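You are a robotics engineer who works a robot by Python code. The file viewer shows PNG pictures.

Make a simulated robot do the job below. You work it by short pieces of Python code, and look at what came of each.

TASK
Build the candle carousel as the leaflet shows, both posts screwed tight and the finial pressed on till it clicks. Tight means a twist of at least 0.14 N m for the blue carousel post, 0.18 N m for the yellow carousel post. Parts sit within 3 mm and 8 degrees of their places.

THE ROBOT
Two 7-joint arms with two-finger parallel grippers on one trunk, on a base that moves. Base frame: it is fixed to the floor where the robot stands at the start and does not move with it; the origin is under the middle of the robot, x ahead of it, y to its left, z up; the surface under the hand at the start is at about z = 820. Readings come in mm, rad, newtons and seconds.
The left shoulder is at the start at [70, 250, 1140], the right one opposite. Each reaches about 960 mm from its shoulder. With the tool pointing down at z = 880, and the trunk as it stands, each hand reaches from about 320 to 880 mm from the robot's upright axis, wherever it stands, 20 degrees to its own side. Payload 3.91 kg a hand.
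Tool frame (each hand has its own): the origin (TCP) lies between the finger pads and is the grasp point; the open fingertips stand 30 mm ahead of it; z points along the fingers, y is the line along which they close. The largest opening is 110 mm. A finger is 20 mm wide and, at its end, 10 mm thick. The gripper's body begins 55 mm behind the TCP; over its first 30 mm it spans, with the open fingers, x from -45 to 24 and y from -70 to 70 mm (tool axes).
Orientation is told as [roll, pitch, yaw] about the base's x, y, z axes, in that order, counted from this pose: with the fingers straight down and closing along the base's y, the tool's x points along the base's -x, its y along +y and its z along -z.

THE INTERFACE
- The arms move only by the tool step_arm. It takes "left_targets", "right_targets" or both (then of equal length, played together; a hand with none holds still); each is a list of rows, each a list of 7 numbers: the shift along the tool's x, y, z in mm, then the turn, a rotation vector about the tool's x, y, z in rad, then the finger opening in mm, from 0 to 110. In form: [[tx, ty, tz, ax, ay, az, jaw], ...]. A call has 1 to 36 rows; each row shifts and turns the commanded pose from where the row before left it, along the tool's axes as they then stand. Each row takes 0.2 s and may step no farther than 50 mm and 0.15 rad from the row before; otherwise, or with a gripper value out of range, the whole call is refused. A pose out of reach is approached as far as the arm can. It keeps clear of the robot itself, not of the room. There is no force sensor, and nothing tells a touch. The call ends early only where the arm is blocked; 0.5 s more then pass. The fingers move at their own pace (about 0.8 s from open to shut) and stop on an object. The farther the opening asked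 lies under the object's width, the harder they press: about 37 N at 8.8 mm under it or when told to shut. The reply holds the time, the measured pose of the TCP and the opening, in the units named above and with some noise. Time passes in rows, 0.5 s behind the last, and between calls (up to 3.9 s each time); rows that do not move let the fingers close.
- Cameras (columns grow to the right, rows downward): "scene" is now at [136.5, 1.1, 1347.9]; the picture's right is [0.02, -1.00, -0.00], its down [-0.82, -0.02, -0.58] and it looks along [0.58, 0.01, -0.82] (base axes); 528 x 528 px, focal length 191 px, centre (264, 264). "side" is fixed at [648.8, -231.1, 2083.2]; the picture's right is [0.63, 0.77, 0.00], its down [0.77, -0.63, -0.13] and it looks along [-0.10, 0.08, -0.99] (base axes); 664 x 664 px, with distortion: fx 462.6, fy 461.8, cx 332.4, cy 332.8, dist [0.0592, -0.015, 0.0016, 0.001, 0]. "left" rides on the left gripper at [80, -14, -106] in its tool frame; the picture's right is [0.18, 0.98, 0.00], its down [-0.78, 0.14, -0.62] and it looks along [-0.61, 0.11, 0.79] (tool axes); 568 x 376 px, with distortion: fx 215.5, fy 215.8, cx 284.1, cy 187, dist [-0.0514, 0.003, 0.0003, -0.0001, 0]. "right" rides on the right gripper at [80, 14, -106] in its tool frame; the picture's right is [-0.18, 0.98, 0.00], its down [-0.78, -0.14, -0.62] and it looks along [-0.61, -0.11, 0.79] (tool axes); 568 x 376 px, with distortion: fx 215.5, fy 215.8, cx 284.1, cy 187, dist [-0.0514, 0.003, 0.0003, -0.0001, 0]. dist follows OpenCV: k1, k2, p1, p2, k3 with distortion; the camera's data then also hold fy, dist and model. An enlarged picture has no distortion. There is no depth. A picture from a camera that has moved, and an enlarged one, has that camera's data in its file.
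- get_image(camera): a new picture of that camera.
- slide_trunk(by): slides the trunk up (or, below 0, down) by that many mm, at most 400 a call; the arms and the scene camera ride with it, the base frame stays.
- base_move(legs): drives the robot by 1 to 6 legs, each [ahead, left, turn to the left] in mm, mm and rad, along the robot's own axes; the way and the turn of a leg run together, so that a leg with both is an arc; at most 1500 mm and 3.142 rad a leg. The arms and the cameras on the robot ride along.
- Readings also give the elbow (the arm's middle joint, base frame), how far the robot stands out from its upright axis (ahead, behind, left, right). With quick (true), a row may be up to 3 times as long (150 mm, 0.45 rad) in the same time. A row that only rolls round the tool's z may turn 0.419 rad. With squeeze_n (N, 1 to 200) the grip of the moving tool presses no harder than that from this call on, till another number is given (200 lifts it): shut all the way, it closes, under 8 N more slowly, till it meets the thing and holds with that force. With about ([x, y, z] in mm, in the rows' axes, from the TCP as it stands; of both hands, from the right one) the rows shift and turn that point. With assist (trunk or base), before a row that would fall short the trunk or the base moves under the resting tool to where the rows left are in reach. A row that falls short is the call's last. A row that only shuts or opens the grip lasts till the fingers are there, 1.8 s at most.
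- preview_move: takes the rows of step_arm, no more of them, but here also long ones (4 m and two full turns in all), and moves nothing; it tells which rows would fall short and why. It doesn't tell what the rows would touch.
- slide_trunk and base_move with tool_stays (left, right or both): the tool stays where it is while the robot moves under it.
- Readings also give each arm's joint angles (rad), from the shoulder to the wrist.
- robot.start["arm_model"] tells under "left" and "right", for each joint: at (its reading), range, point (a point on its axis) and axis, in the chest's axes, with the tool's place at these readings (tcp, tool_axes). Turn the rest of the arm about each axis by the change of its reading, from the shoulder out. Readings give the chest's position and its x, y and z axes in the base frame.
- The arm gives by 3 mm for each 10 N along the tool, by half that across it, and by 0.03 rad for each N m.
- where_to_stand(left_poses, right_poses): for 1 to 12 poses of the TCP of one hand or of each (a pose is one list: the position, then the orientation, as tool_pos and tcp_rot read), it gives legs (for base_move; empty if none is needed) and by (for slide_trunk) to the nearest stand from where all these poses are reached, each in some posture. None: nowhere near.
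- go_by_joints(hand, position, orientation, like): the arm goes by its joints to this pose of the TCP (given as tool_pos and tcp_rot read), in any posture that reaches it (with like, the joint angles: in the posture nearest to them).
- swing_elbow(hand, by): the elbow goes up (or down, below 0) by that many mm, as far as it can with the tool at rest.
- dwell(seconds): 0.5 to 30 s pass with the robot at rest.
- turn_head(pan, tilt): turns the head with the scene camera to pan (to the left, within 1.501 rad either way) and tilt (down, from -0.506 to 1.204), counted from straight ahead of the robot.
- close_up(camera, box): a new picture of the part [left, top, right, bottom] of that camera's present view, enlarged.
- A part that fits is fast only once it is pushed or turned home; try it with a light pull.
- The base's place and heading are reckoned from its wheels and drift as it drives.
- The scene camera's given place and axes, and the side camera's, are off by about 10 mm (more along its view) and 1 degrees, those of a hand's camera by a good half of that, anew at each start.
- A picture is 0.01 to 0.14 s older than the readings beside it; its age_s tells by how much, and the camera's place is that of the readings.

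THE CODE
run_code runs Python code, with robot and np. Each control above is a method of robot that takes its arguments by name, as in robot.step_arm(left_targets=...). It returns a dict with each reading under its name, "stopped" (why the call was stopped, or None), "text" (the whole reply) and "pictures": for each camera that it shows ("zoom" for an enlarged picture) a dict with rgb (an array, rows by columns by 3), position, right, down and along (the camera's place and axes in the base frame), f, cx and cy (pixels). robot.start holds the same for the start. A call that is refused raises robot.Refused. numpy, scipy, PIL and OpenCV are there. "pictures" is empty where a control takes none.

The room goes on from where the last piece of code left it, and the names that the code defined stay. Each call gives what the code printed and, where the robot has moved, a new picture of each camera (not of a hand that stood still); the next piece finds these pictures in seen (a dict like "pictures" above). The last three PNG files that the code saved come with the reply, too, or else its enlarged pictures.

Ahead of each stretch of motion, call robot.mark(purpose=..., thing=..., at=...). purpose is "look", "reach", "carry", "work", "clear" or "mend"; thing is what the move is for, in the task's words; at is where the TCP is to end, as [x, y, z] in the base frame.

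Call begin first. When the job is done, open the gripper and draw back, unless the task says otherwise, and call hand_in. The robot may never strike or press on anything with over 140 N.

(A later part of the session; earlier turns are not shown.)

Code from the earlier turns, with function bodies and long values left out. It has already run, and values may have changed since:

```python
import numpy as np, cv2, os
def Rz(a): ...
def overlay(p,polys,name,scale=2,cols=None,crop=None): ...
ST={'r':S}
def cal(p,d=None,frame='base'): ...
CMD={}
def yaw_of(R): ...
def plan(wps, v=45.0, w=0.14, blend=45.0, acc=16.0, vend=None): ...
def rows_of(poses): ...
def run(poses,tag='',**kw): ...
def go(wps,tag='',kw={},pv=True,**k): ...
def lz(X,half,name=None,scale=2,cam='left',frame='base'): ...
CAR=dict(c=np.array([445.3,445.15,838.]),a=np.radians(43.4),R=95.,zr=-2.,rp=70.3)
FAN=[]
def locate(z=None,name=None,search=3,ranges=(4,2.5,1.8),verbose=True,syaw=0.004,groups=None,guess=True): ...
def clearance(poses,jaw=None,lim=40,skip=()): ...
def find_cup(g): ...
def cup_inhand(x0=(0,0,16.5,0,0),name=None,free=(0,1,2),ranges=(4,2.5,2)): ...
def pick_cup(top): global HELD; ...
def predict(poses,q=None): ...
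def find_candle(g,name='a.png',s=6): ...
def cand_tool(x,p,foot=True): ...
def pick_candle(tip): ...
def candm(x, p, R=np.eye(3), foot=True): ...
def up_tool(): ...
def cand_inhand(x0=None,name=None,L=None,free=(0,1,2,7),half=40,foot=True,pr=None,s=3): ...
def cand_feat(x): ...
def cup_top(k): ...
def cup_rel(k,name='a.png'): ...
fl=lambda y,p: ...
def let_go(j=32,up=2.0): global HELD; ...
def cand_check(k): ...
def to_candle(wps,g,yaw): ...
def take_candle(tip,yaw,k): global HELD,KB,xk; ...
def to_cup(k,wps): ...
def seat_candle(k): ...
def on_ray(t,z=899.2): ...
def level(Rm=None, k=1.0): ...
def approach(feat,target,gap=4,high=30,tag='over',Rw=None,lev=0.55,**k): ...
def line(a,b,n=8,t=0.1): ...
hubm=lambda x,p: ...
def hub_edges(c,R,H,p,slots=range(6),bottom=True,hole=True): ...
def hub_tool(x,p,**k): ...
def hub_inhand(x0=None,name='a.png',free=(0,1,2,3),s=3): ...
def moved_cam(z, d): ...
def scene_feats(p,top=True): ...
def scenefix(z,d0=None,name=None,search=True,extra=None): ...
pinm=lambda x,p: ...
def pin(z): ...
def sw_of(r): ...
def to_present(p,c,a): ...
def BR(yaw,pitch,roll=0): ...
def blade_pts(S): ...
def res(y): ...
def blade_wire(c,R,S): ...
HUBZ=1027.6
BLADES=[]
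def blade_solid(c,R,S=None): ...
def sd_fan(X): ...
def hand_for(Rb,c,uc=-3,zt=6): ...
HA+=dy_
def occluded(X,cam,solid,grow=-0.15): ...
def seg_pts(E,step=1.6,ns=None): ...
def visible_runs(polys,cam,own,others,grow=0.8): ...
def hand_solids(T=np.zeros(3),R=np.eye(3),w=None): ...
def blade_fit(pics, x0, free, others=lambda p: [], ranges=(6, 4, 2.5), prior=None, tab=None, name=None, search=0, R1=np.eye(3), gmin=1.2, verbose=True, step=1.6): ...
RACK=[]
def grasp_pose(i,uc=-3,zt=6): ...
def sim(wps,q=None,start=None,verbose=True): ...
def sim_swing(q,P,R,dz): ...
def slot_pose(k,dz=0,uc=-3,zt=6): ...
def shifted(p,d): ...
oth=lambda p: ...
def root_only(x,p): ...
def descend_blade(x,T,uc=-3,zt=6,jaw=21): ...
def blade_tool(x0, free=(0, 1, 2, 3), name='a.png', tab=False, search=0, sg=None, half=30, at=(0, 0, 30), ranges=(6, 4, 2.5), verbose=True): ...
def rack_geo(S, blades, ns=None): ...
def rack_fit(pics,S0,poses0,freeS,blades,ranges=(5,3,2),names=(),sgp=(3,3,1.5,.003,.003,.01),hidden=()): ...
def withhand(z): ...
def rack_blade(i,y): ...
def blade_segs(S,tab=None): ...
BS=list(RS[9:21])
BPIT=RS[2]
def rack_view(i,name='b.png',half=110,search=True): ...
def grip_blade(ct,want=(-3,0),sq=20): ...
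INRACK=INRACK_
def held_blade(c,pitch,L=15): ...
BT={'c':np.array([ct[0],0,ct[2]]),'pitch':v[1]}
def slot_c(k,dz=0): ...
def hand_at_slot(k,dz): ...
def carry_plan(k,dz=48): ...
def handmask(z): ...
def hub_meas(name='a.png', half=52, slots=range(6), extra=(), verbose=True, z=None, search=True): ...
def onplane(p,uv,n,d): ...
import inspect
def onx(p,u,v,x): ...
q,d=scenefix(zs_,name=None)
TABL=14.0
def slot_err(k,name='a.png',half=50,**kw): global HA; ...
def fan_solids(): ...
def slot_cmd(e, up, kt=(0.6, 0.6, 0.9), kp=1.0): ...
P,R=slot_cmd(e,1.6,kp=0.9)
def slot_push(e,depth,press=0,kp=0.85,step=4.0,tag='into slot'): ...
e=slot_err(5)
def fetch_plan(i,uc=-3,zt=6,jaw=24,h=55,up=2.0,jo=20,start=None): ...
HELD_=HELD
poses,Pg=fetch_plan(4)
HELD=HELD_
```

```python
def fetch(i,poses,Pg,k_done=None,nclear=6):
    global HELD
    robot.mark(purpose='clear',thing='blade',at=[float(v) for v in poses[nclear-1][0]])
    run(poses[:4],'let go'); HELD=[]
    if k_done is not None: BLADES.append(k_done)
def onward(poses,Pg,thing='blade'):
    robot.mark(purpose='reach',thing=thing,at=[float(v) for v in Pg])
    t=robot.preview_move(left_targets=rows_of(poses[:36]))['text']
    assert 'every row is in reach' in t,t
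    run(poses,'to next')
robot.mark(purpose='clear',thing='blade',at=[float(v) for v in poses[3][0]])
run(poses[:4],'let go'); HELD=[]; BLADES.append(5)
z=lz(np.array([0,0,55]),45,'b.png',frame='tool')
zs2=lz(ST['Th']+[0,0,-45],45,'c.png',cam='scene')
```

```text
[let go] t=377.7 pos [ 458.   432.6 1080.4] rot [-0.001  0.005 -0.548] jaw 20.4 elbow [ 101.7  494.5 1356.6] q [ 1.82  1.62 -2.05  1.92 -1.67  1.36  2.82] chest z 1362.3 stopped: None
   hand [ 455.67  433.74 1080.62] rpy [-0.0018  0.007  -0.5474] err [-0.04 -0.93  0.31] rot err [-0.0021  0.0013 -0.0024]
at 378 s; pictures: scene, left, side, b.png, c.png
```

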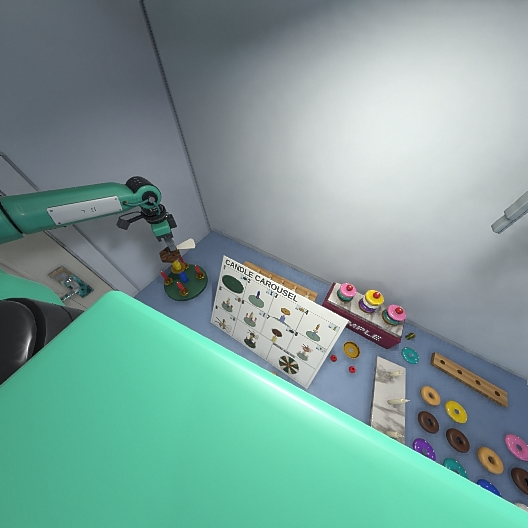

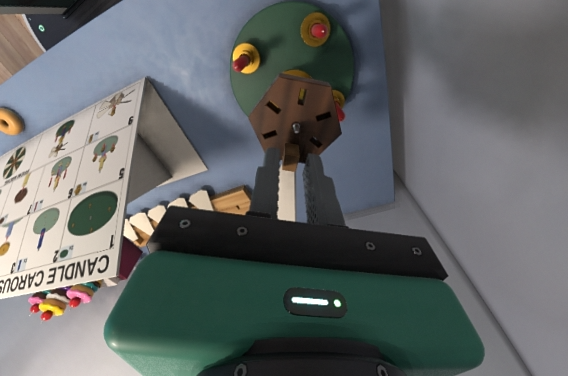

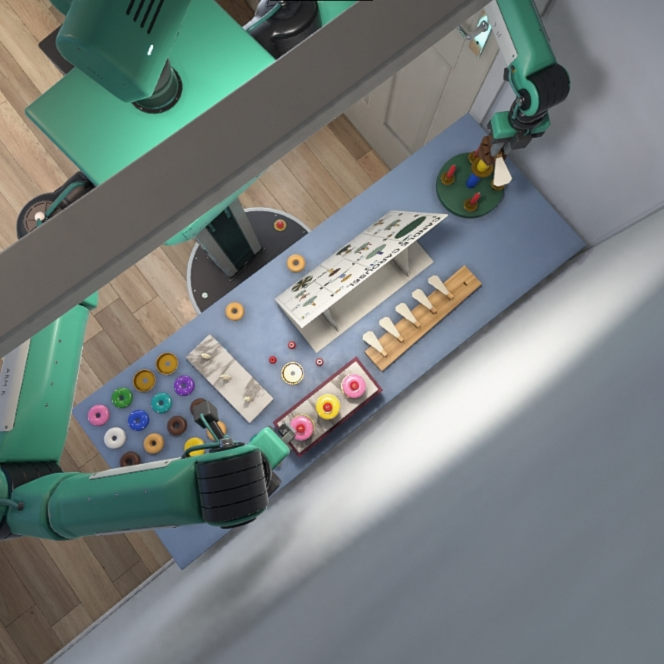

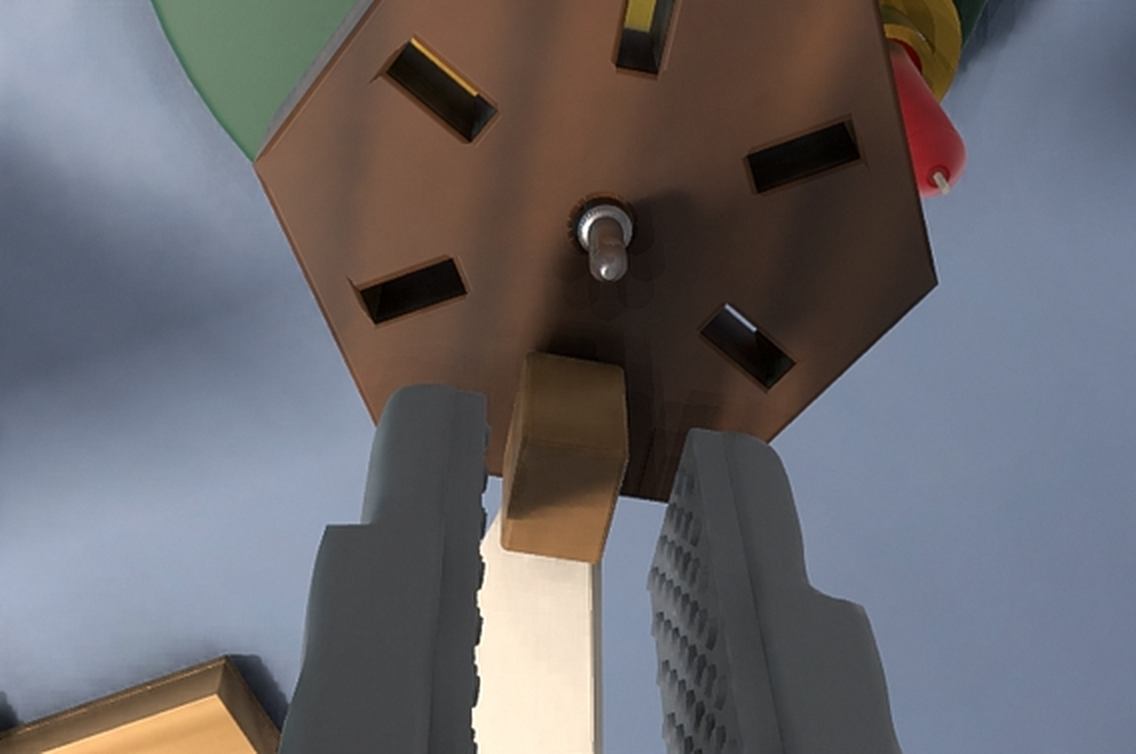

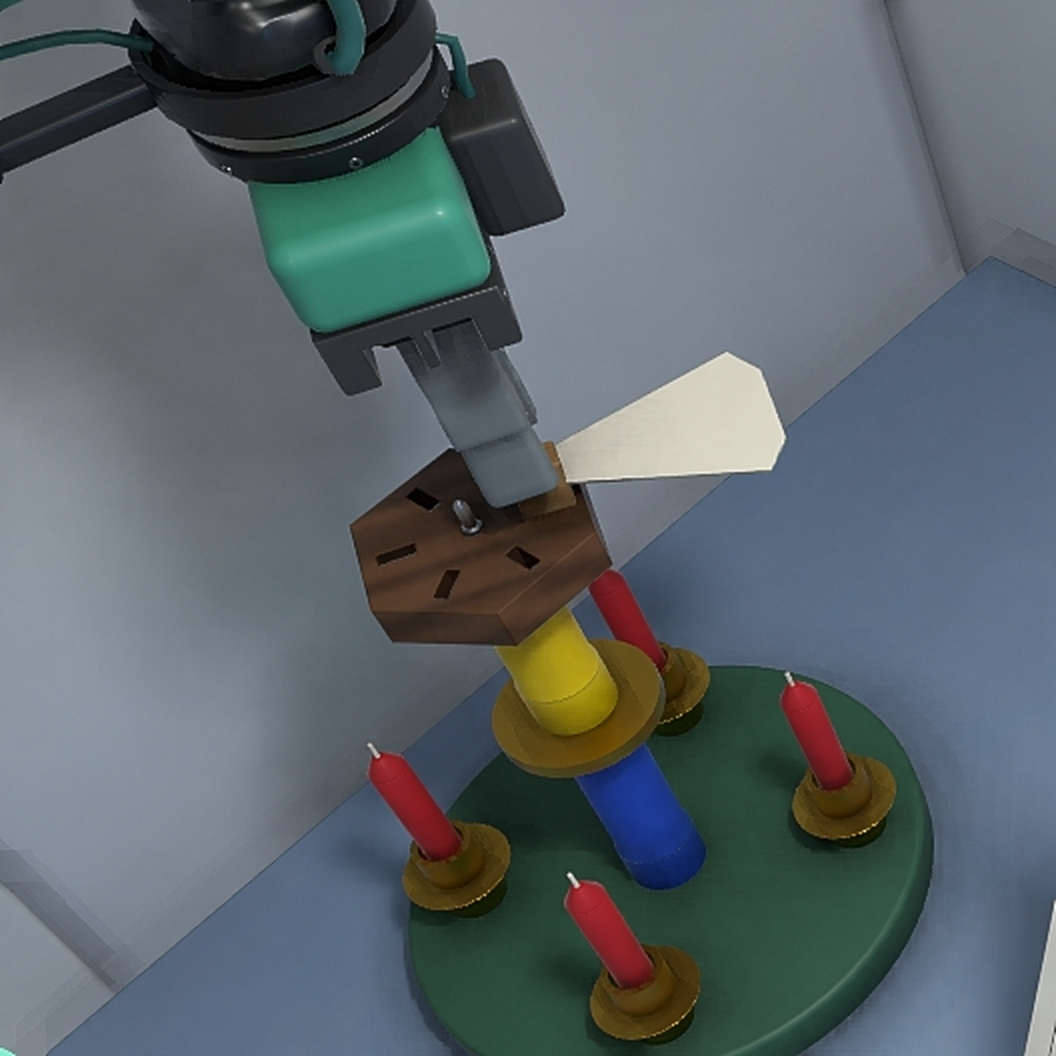

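```python
locate()
hc,hR,ha=hub_meas(None,slots=range(5),extra=fan_solids())
```

```text
  true hand [ 456.81  436.29 1080.29]  minus cmd [ 1.1   1.62 -0.02] rot-cmd [-0.0047 -0.0002 -0.0039] | fit z 838.39 tilt 0.0025 0.0015
fit [21.0376 -0.2208 52.6069  1.049  -0.0007 -0.0054] median px 0.24 n 176/194
  hub in tool [21.04 -0.22 52.61] vs locate [ 0.81  0.52 -0.17] HA 28.65
at 378 s; pictures: 820_zoom.png, 821_zoom.png
```

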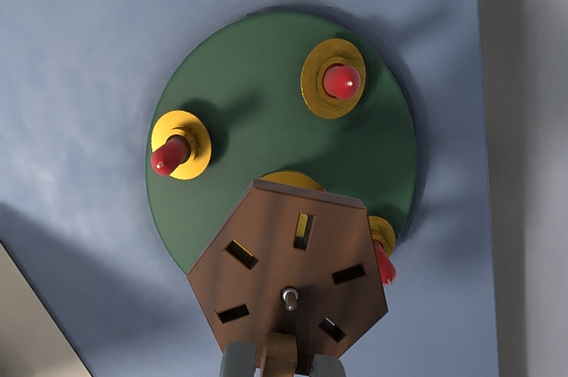

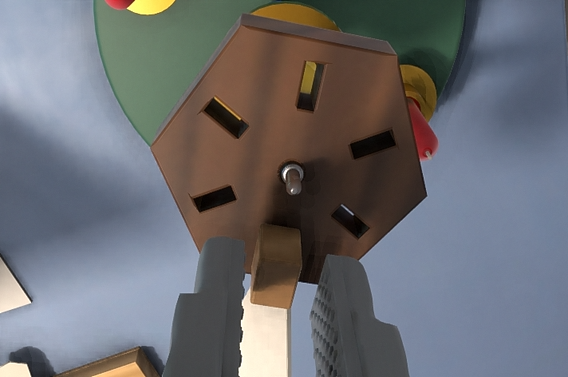

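```python
def in_hub_frame(z,hc,hR):
    # hand picture with its camera placed in the base frame so that the hub is where it is known to be
    p=cal(z,frame='tool'); Rm=Rz(HA)@hR.T; c=np.r_[CAR['c'][:2],HUBZ]; q=dict(p)
    q['position']=c+Rm@(p['position']-hc)
    for k in('right','down','along'): q[k]=Rm@p[k]
    q['occ']=hand_solids(c-Rm@hc,Rm); return q
HA=ha
p1=in_hub_frame(z,hc,hR)
q2,d2=scenefix(zs2,d0=d); q2['occ']=p1['occ']
x0=np.r_[slot_c(5),HA+5*np.pi/3,0.04,0,BS]
x=blade_fit([p1,q2],x0,range(6),others=lambda p:p['occ'],name='a.png')
print('from its place',Rz(HA+5*np.pi/3).T@(x[:3]-slot_c(5)),np.degrees(x[3]-HA-5*np.pi/3))
overlay(q2,blade_wire(x[:3],BR(*x[3:6]),BS),'b.png')
```

```text
fit [-2.9143  5.481  -9.1658  0.0045 -0.0005 -0.0009] median px 0.24 n 288/305
blade [ 458.68  434.01 1027.39] yaw 327.67 pitch 4.07 roll 0.46 
from its place [ 0.14 -0.09 -0.21] -0.9805353569166492
at 378 s; pictures: a.png, b.png
```

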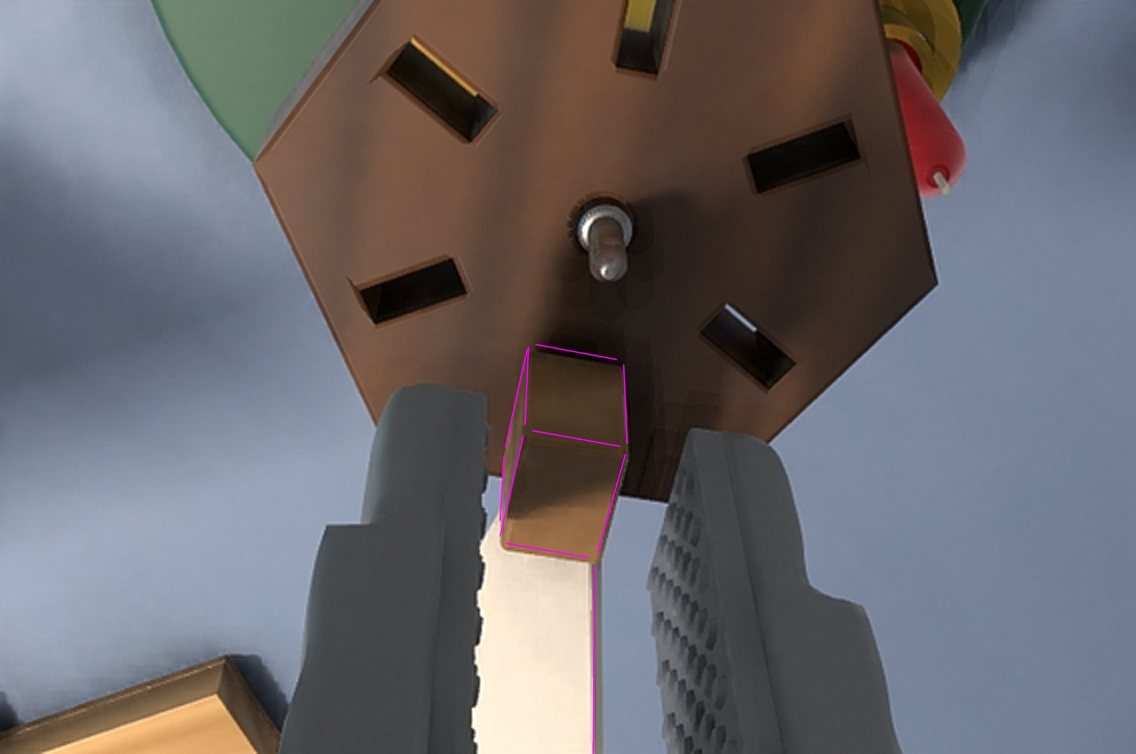

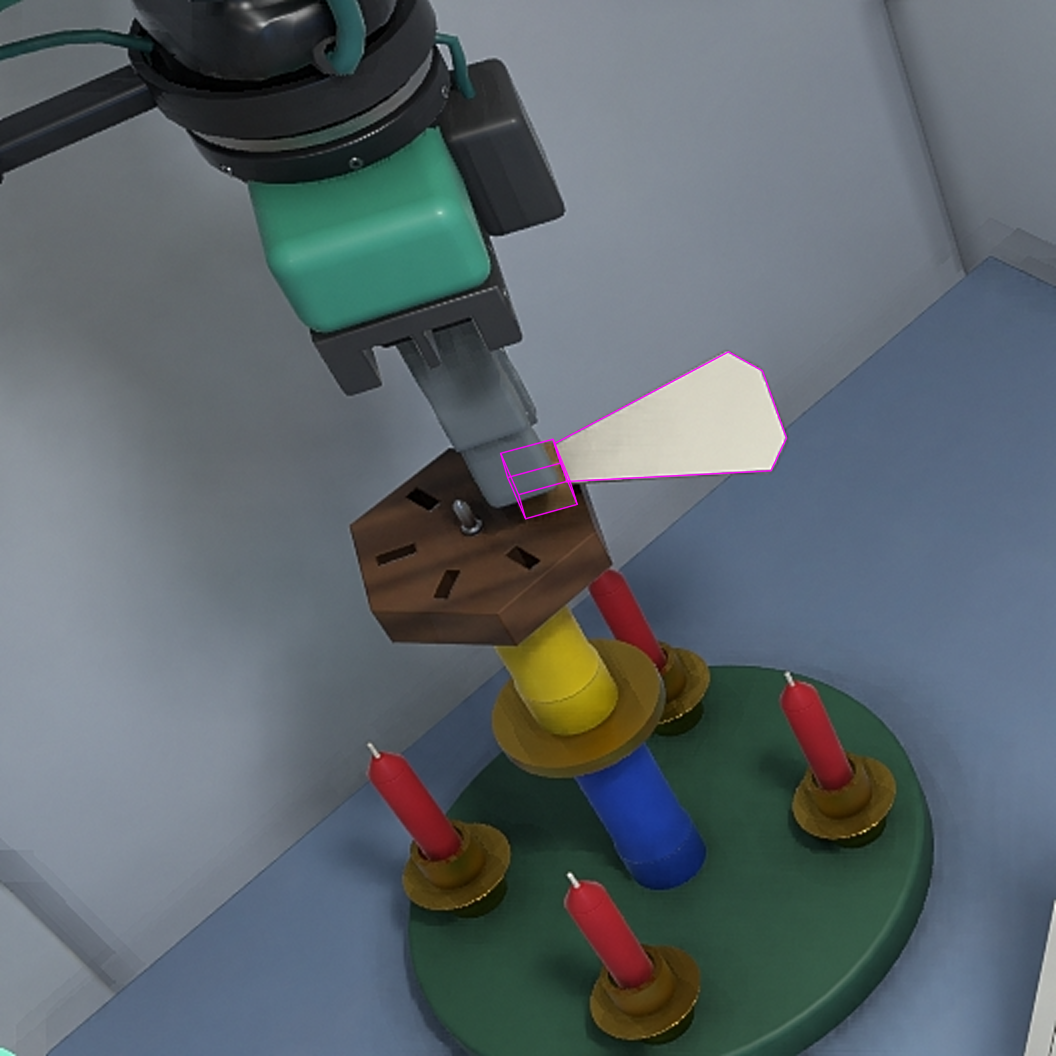

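```python
FAN0=list(FAN)
def upd_fan():
    global FAN
    FAN=FAN0+fan_solids()
upd_fan()
onward(poses[4:],Pg)
ct,v,c,Rb,T=rack_view(4)
```

```text
[to next] t=383.4 pos [641.7 179.3 930.2] rot [-0.002  0.105 -3.122] jaw 24.0 elbow [ 394.7  393.2 1331.3] q [ 1.48  0.8  -2.1   1.66 -1.81  0.92  0.92] chest z 1365.1 stopped: None
   hand [640.84 180.9  931.27] rpy [ 0.0002  0.1085 -3.1212] err [0.72 0.54 1.66] rot err [-0.0001 -0.0018  0.0003]
  rack [645.83 240.08 840.29] tilt mrad [ 0.2 -1.6] yaw 181.18 | blade in tool [-3.61  0.92 89.85] turn mrad [-0.4 -0.3  0.2]
at 383 s; pictures: scene, left, side, b.png
```

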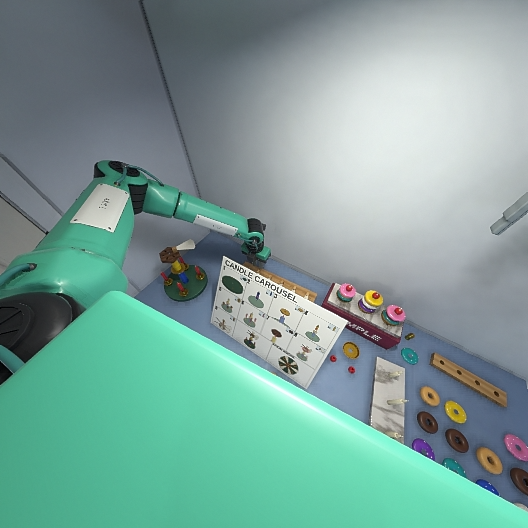

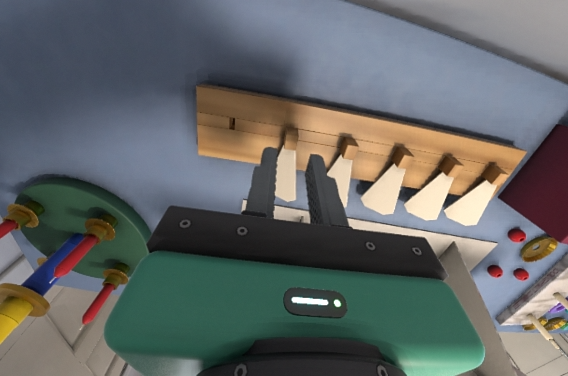

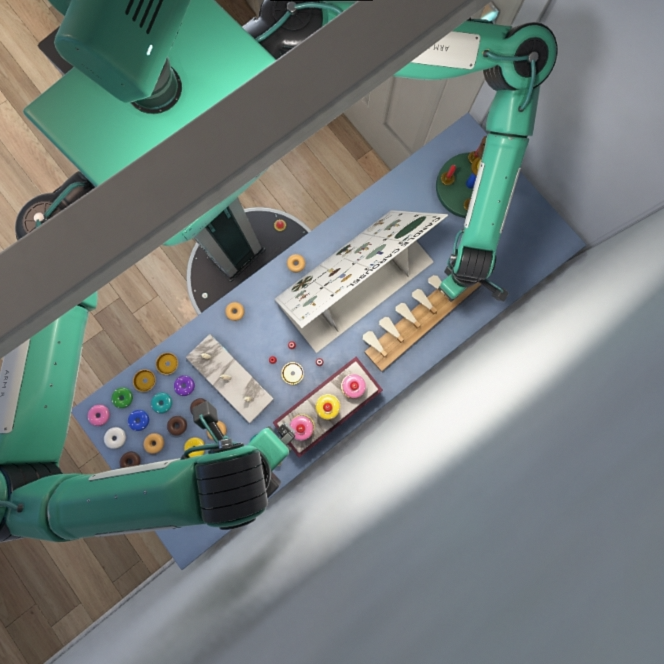

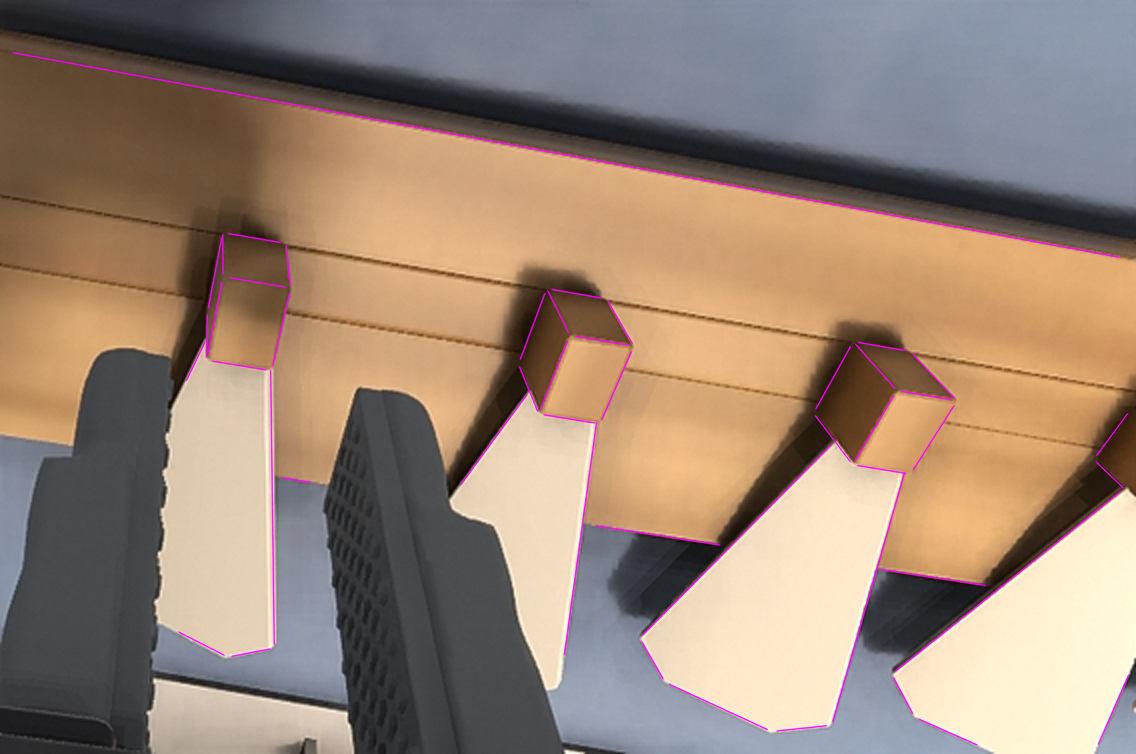

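```python
descend_blade(np.r_[c,np.arctan2(Rb[1,0],Rb[0,0])],T)
ct,v,c,Rb,T=rack_view(4)
```

```text
predict: end q [ 1.38  0.74 -2.11  1.54 -1.83  0.83  0.9 ] err 0.0 elbow [ 411.42  374.24 1296.36] arm centreline to {'leaflet': 70, 'wallL': 236, 'wallB': 145, 'post': 227, 'sample': 305, 'fan': 178} q7 range 0.9 0.91
[at blade] t=384.9 pos [648.7 177.1 877.8] rot [-0.002  0.104 -3.122] jaw 21.3 elbow [ 409.6  375.7 1297.1] q [ 1.38  0.74 -2.1   1.55 -1.84  0.85  0.9 ] chest z 1365.2 stopped: None
   hand [646.62 178.84 877.29] rpy [ 0.0004  0.1067 -3.1223] err [ 1.2  -0.7   1.29] rot err [-0.0004 -0.     -0.0013]
  rack [645.8  239.97 838.82] tilt mrad [-1.1 -2.8] yaw 181.16 | blade in tool [-3.61 -1.15 36.95] turn mrad [0.7 2.7 1. ]
at 385 s; pictures: scene, left, side, b.png
```

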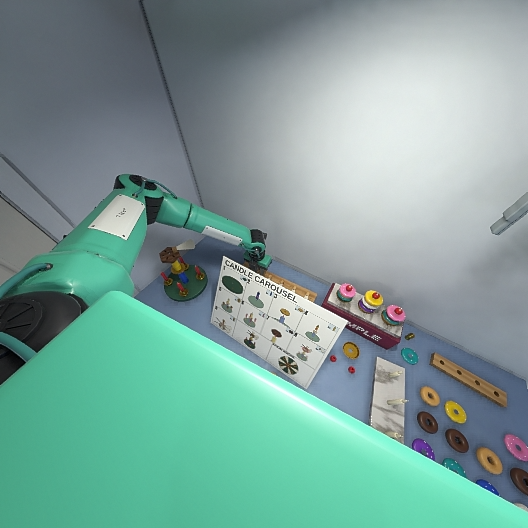

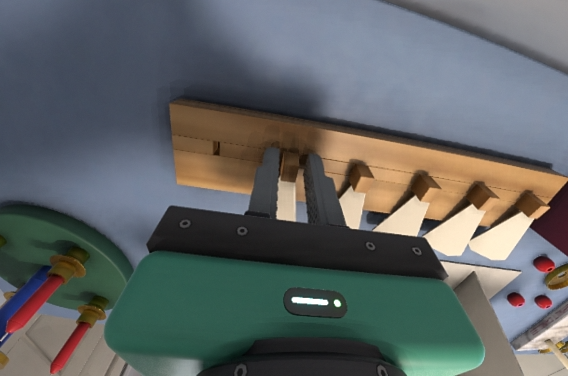

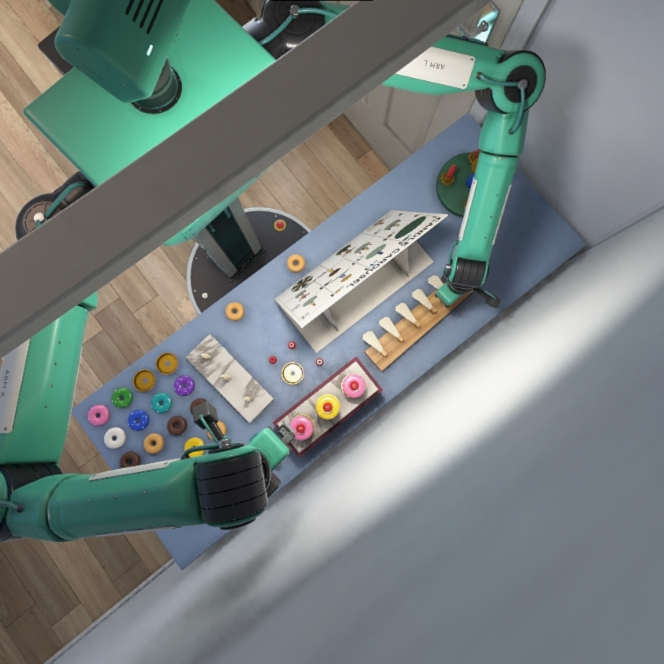

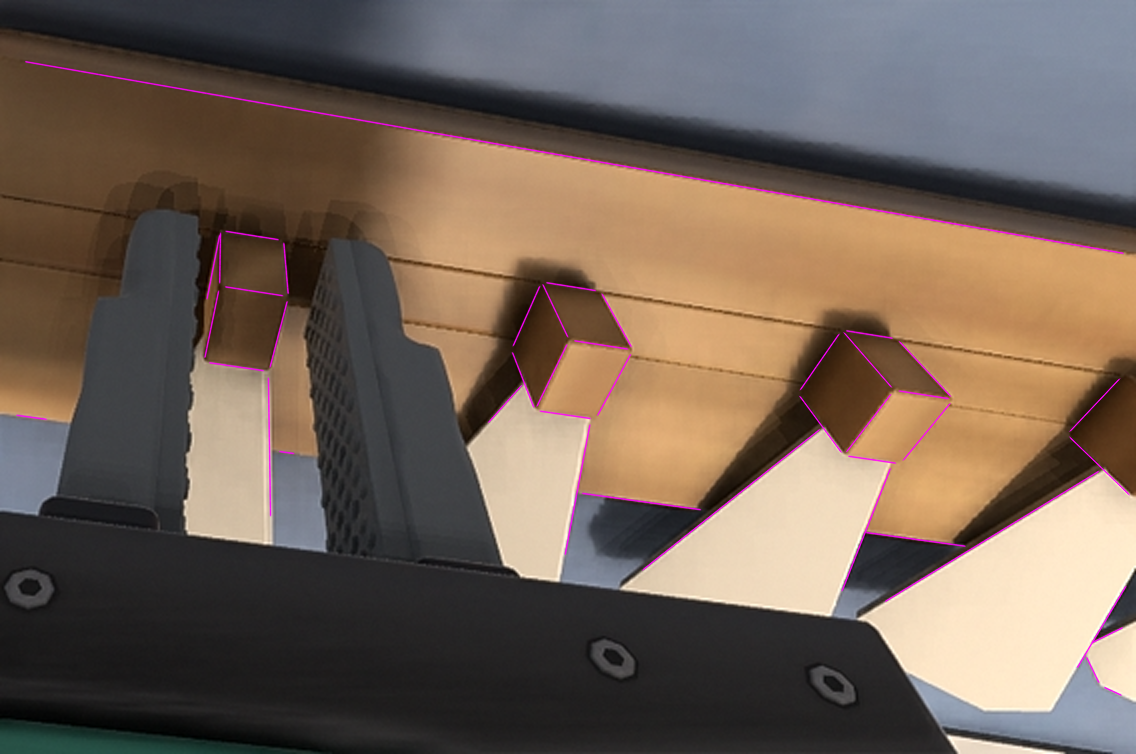

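```python
grip_blade(ct)
ct,v,c,Rb,T=rack_view(4)
def set_held(ct,v):
    global HELD,BT
    BT={'c':np.array([ct[0],0,ct[2]]),'pitch':v[1]}; HELD=held_blade(BT['c'],BT['pitch'])
set_held(ct,v); INRACK.remove(4)
poses=carry_plan(3); clearance(poses); predict(poses)
```

```text
[grip blade] t=386.6 pos [647.2 179.5 877. ] rot [ 0.001  0.102 -3.12 ] jaw 11.1 elbow [ 410.8  374.9 1295.4] q [ 1.37  0.74 -2.1   1.54 -1.84  0.85  0.9 ] chest z 1365.1 stopped: None
   hand [646.   180.04 877.47] rpy [-0.0006  0.1039 -3.1223] err [ 0.6  -0.53  1.46] rot err [ 0.0005  0.0028 -0.0012]
  rack [645.32 240.   839.5 ] tilt mrad [-3.4 -0.4] yaw 181.16 | blade in tool [-3.33  0.05 36.34] turn mrad [3.9 3.1 1.2]
clearance (17 rows): held-post 25@16; cam-wallB 26@0; held-fan 28@16; fing-fan 37@16
predict: end q [ 1.92  1.74 -2.05  1.99 -1.68  1.48  0.68] err 0.0 elbow [  56.58  485.23 1339.44] arm centreline to {'leaflet': 71, 'wallL': 131, 'wallB': 145, 'post': 226, 'sample': 306, 'fan': 178} q7 range 0.68 0.9
at 387 s; pictures: scene, left, side, b.png
```

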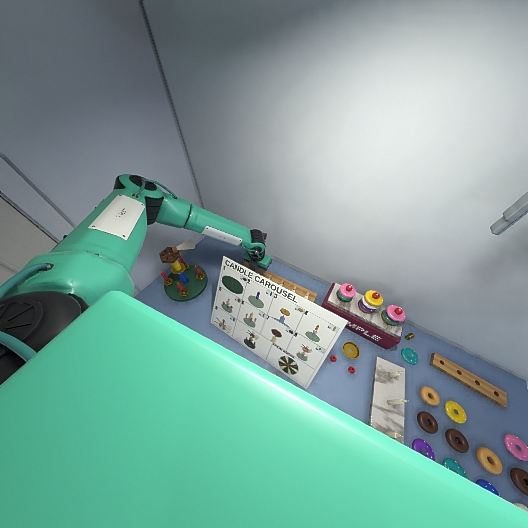

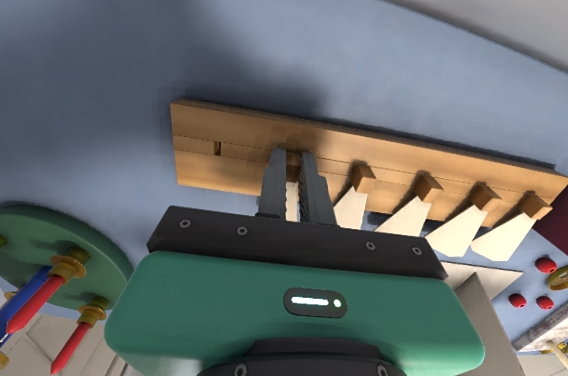

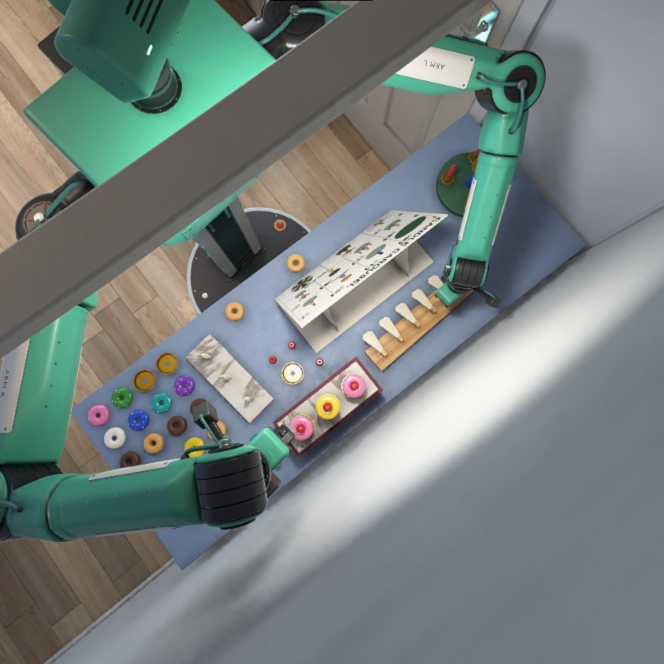

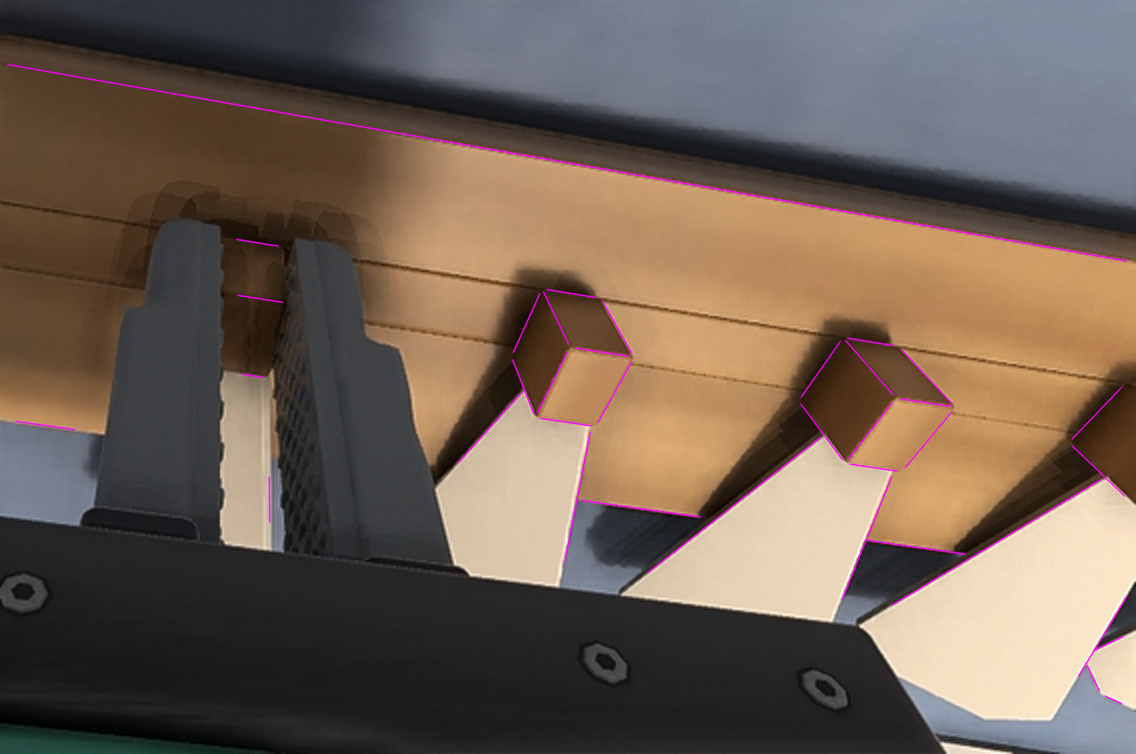

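```python
def carry(k,poses):
    robot.mark(purpose='carry',thing='blade',at=[float(a) for a in hand_at_slot(k,0)[0]])
    t=robot.preview_move(left_targets=rows_of(poses[:36]))['text']; assert 'every row is in reach' in t,t
    run(poses,'carry'); locate(search=4.5)
carry(3,poses)
e=slot_err(3)
z=lz(BT['c']+[0,0,8],20,'b.png',frame='tool')
```

```text
[carry] t=390.9 pos [ 422.8  437.2 1111.1] rot [ 0.    -0.005 -2.643] jaw 11.1 elbow [  54.4  484.5 1343.9] q [ 1.9   1.74 -2.02  2.   -1.67  1.48  0.69] chest z 1365.1 stopped: None
   hand [ 421.38  438.53 1112.14] rpy [-0.0011 -0.0057 -2.6425] err [-0.25  1.78  0.21] rot err [-0.0003  0.0028 -0.0011]
  true hand [ 421.51  440.77 1111.19]  minus cmd [-0.11  4.01 -0.73] rot-cmd [-0.0034  0.0038 -0.0011] | fit z 838.99 tilt 0.0031 -0.0011
fit [18.8499  3.095  83.5164 -3.1403  0.0004  0.0049] median px 0.19 n 186/194
  hub in tool [18.85  3.09 83.52] vs locate [ 0.34 -0.37  0.07] HA 28.66
  tab tip from slot (out, side, up) [-1.13 -3.14 33.29] turn mrad [ 0.4 -1.8 -1.3]
at 391 s; pictures: scene, left, side, a.png, b.png
```

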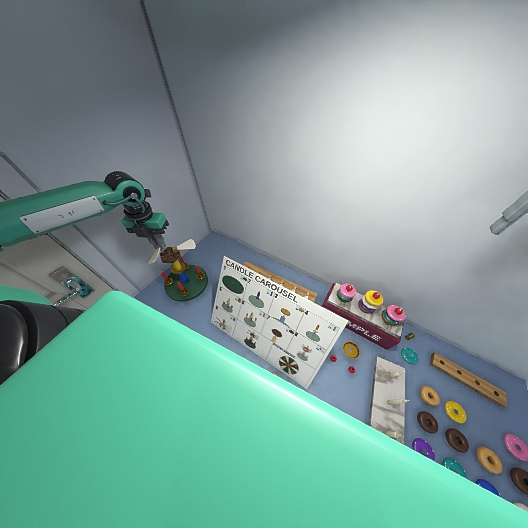

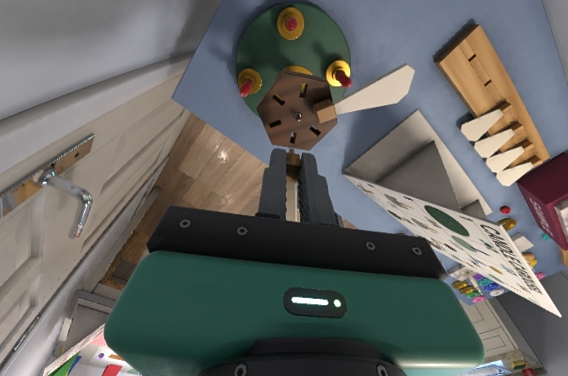

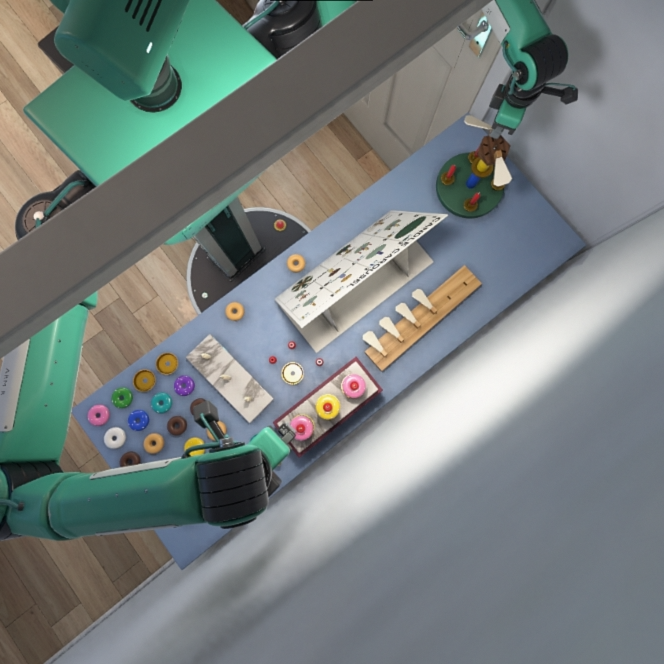

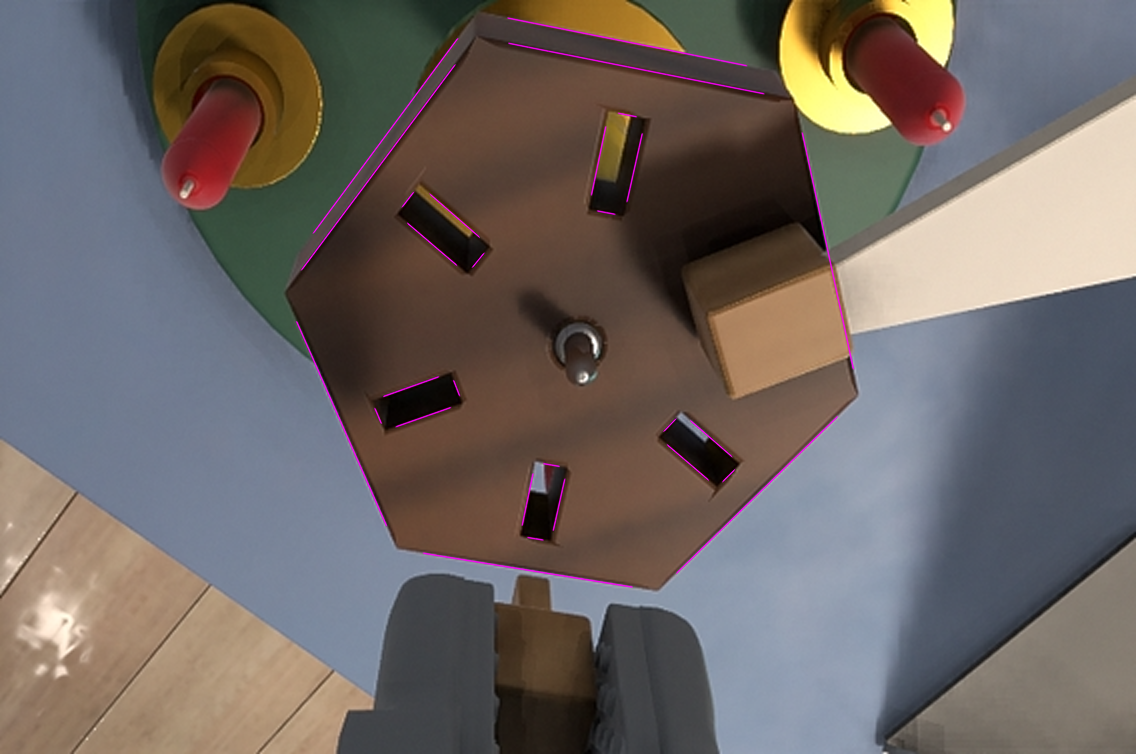

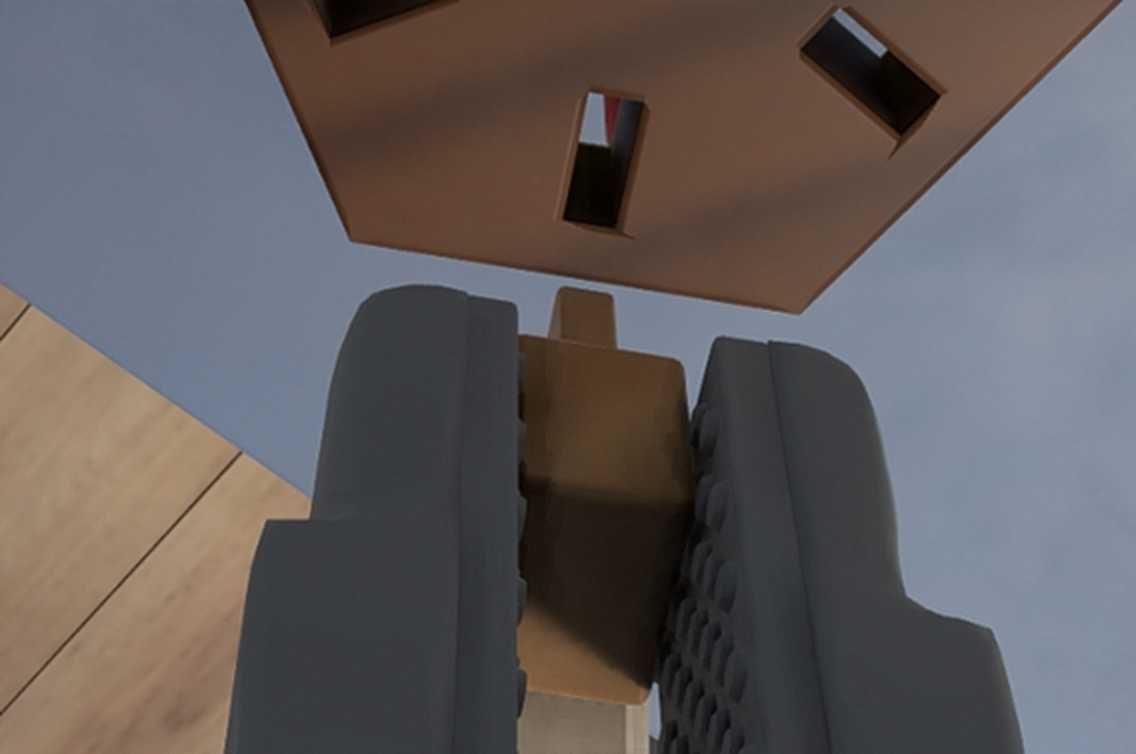

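```python
def to_mouth(e,k,up=3.0):
    P,R=slot_cmd(e,up)
    go([(P+[0,0,12],R,None),(P,None,None)],'over slot',v=20,acc=10,vend=2.5,blend=8)
    locate(); return slot_err(k)
e=to_mouth(e,3)
z=lz(BT['c']+[0,0,8],20,'b.png',frame='tool')
```

```text
[over slot] t=392.0 pos [ 423.6  431.5 1081.1] rot [-0.002 -0.005 -2.643] jaw 11.1 elbow [  62.1  490.7 1346.3] q [ 1.84  1.71 -2.07  1.99 -1.7   1.38  0.71] chest z 1365.1 stopped: None
   hand [ 421.33  432.11 1081.86] rpy [-0.     -0.0044 -2.6428] err [-0.8  -1.35  0.22] rot err [-0.0013  0.002  -0.0025]
  true hand [ 422.13  434.15 1080.73]  minus cmd [-0.    0.68 -0.91] rot-cmd [-0.0011  0.0029 -0.0006] | fit z 839.14 tilt -0.0002 -0.0009
fit [20.1853 -2.6377 53.091   3.142  -0.0021  0.0119] median px 0.25 n 159/194
  hub in tool [20.19 -2.64 53.09] vs locate [-0.55 -0.15  0.06] HA 28.71
  tab tip from slot (out, side, up) [0.34 2.63 3.03] turn mrad [-2.1 -8.7 -0.4]
at 392 s; pictures: scene, left, side, a.png, b.png
```

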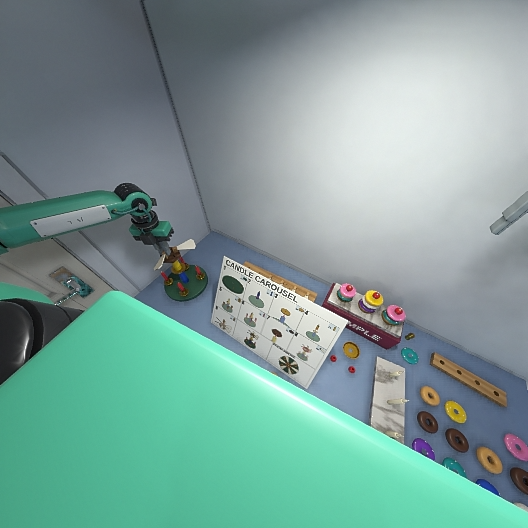

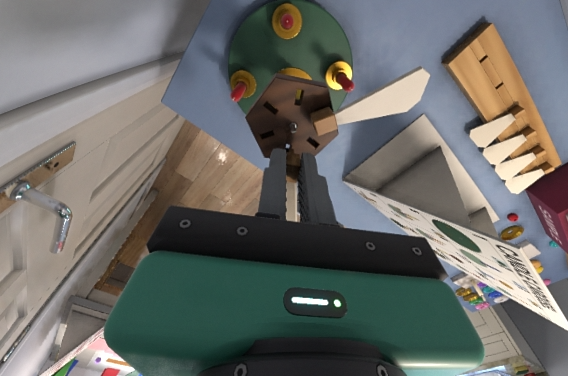

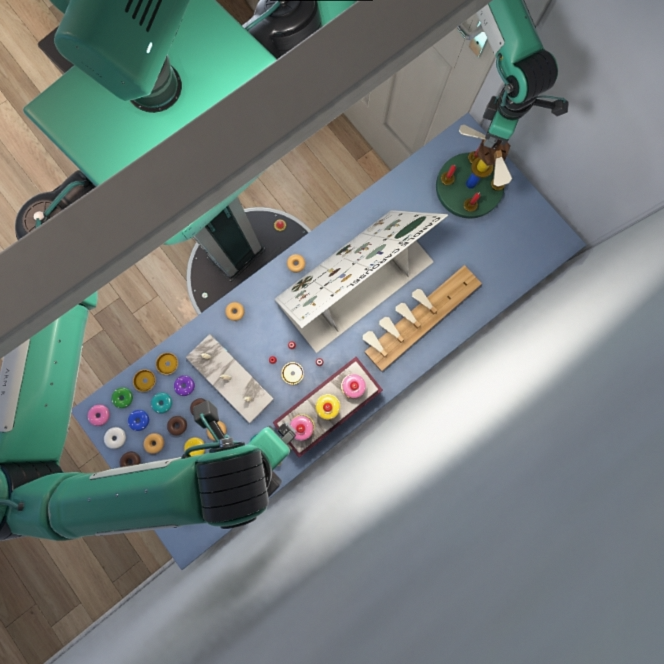

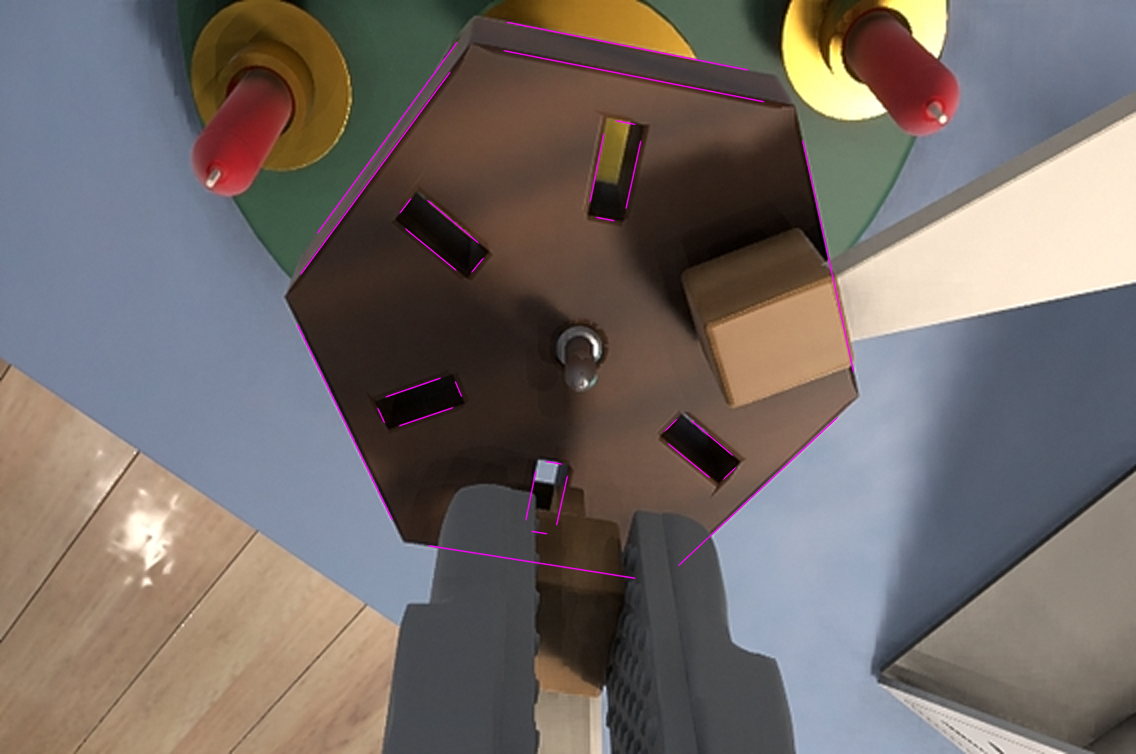

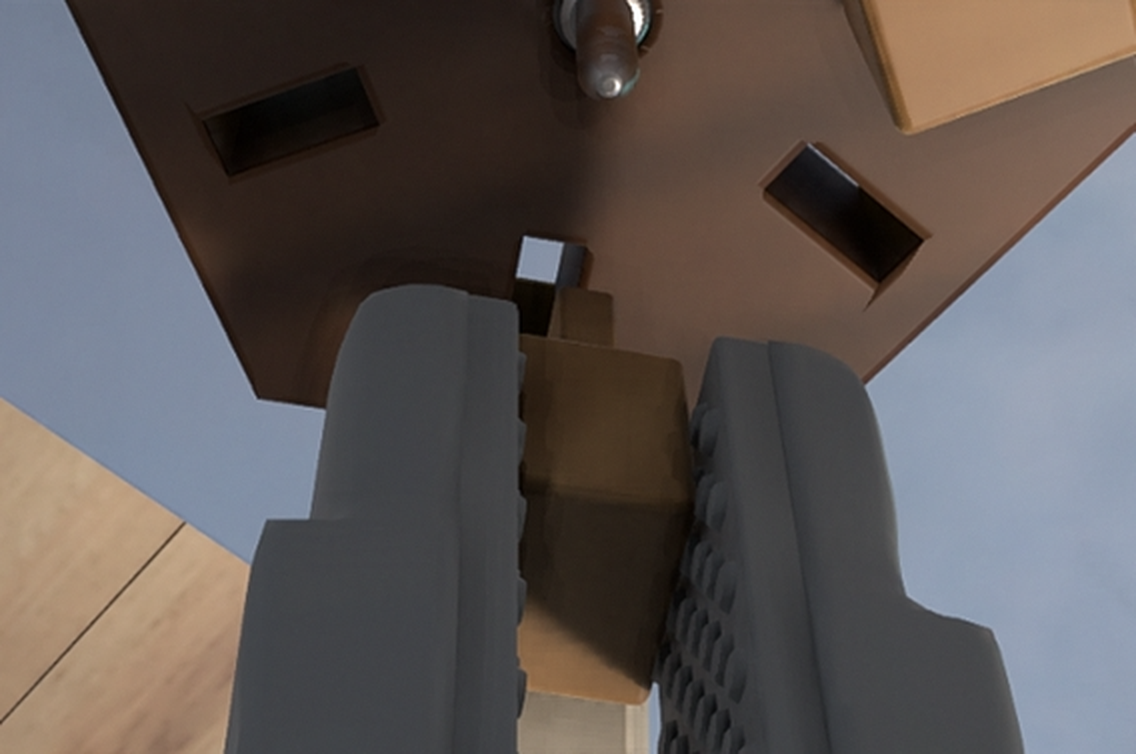

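```python
def trim(e,k,up=1.5,kp=0.9):
    P,R=slot_cmd(e,up,kp=kp,kt=(.3,.3,.8)); dz=CMD['P'][2]-P[2]
    run([(P+[0,0,.5*dz],R,0),(P,R,0)],'mouth'); locate(); return slot_err(k)
e=trim(e,3,1.8)
z=lz(BT['c']+[0,0,8],20,'b.png',frame='tool')
```

```text
[mouth] t=392.5 pos [ 423.2  433.9 1081.1] rot [ 0.    -0.005 -2.641] jaw 11.1 elbow [  59.2  487.7 1344.6] q [ 1.84  1.72 -2.07  1.99 -1.7   1.38  0.7 ] chest z 1365.1 stopped: None
   hand [ 422.69  434.76 1079.56] rpy [-0.0017 -0.0047 -2.6414] err [ 1.55 -0.9  -0.86] rot err [-0.0008  0.0056 -0.0015]
  true hand [ 421.77  436.89 1079.65]  minus cmd [ 0.63  1.23 -0.77] rot-cmd [-0.0042  0.0067 -0.0019] | fit z 837.96 tilt 0.0034 -0.0010
fit [19.8003 -0.3713 52.0141 -3.1418 -0.0025  0.0148] median px 0.27 n 153/194
  hub in tool [19.8  -0.37 52.01] vs locate [-0.04 -0.36  0.1 ] HA 28.62
  tab tip from slot (out, side, up) [-0.04  0.38  2.02] turn mrad [ -2.5 -11.7   0.2]
at 393 s; pictures: scene, side, a.png, b.png
```

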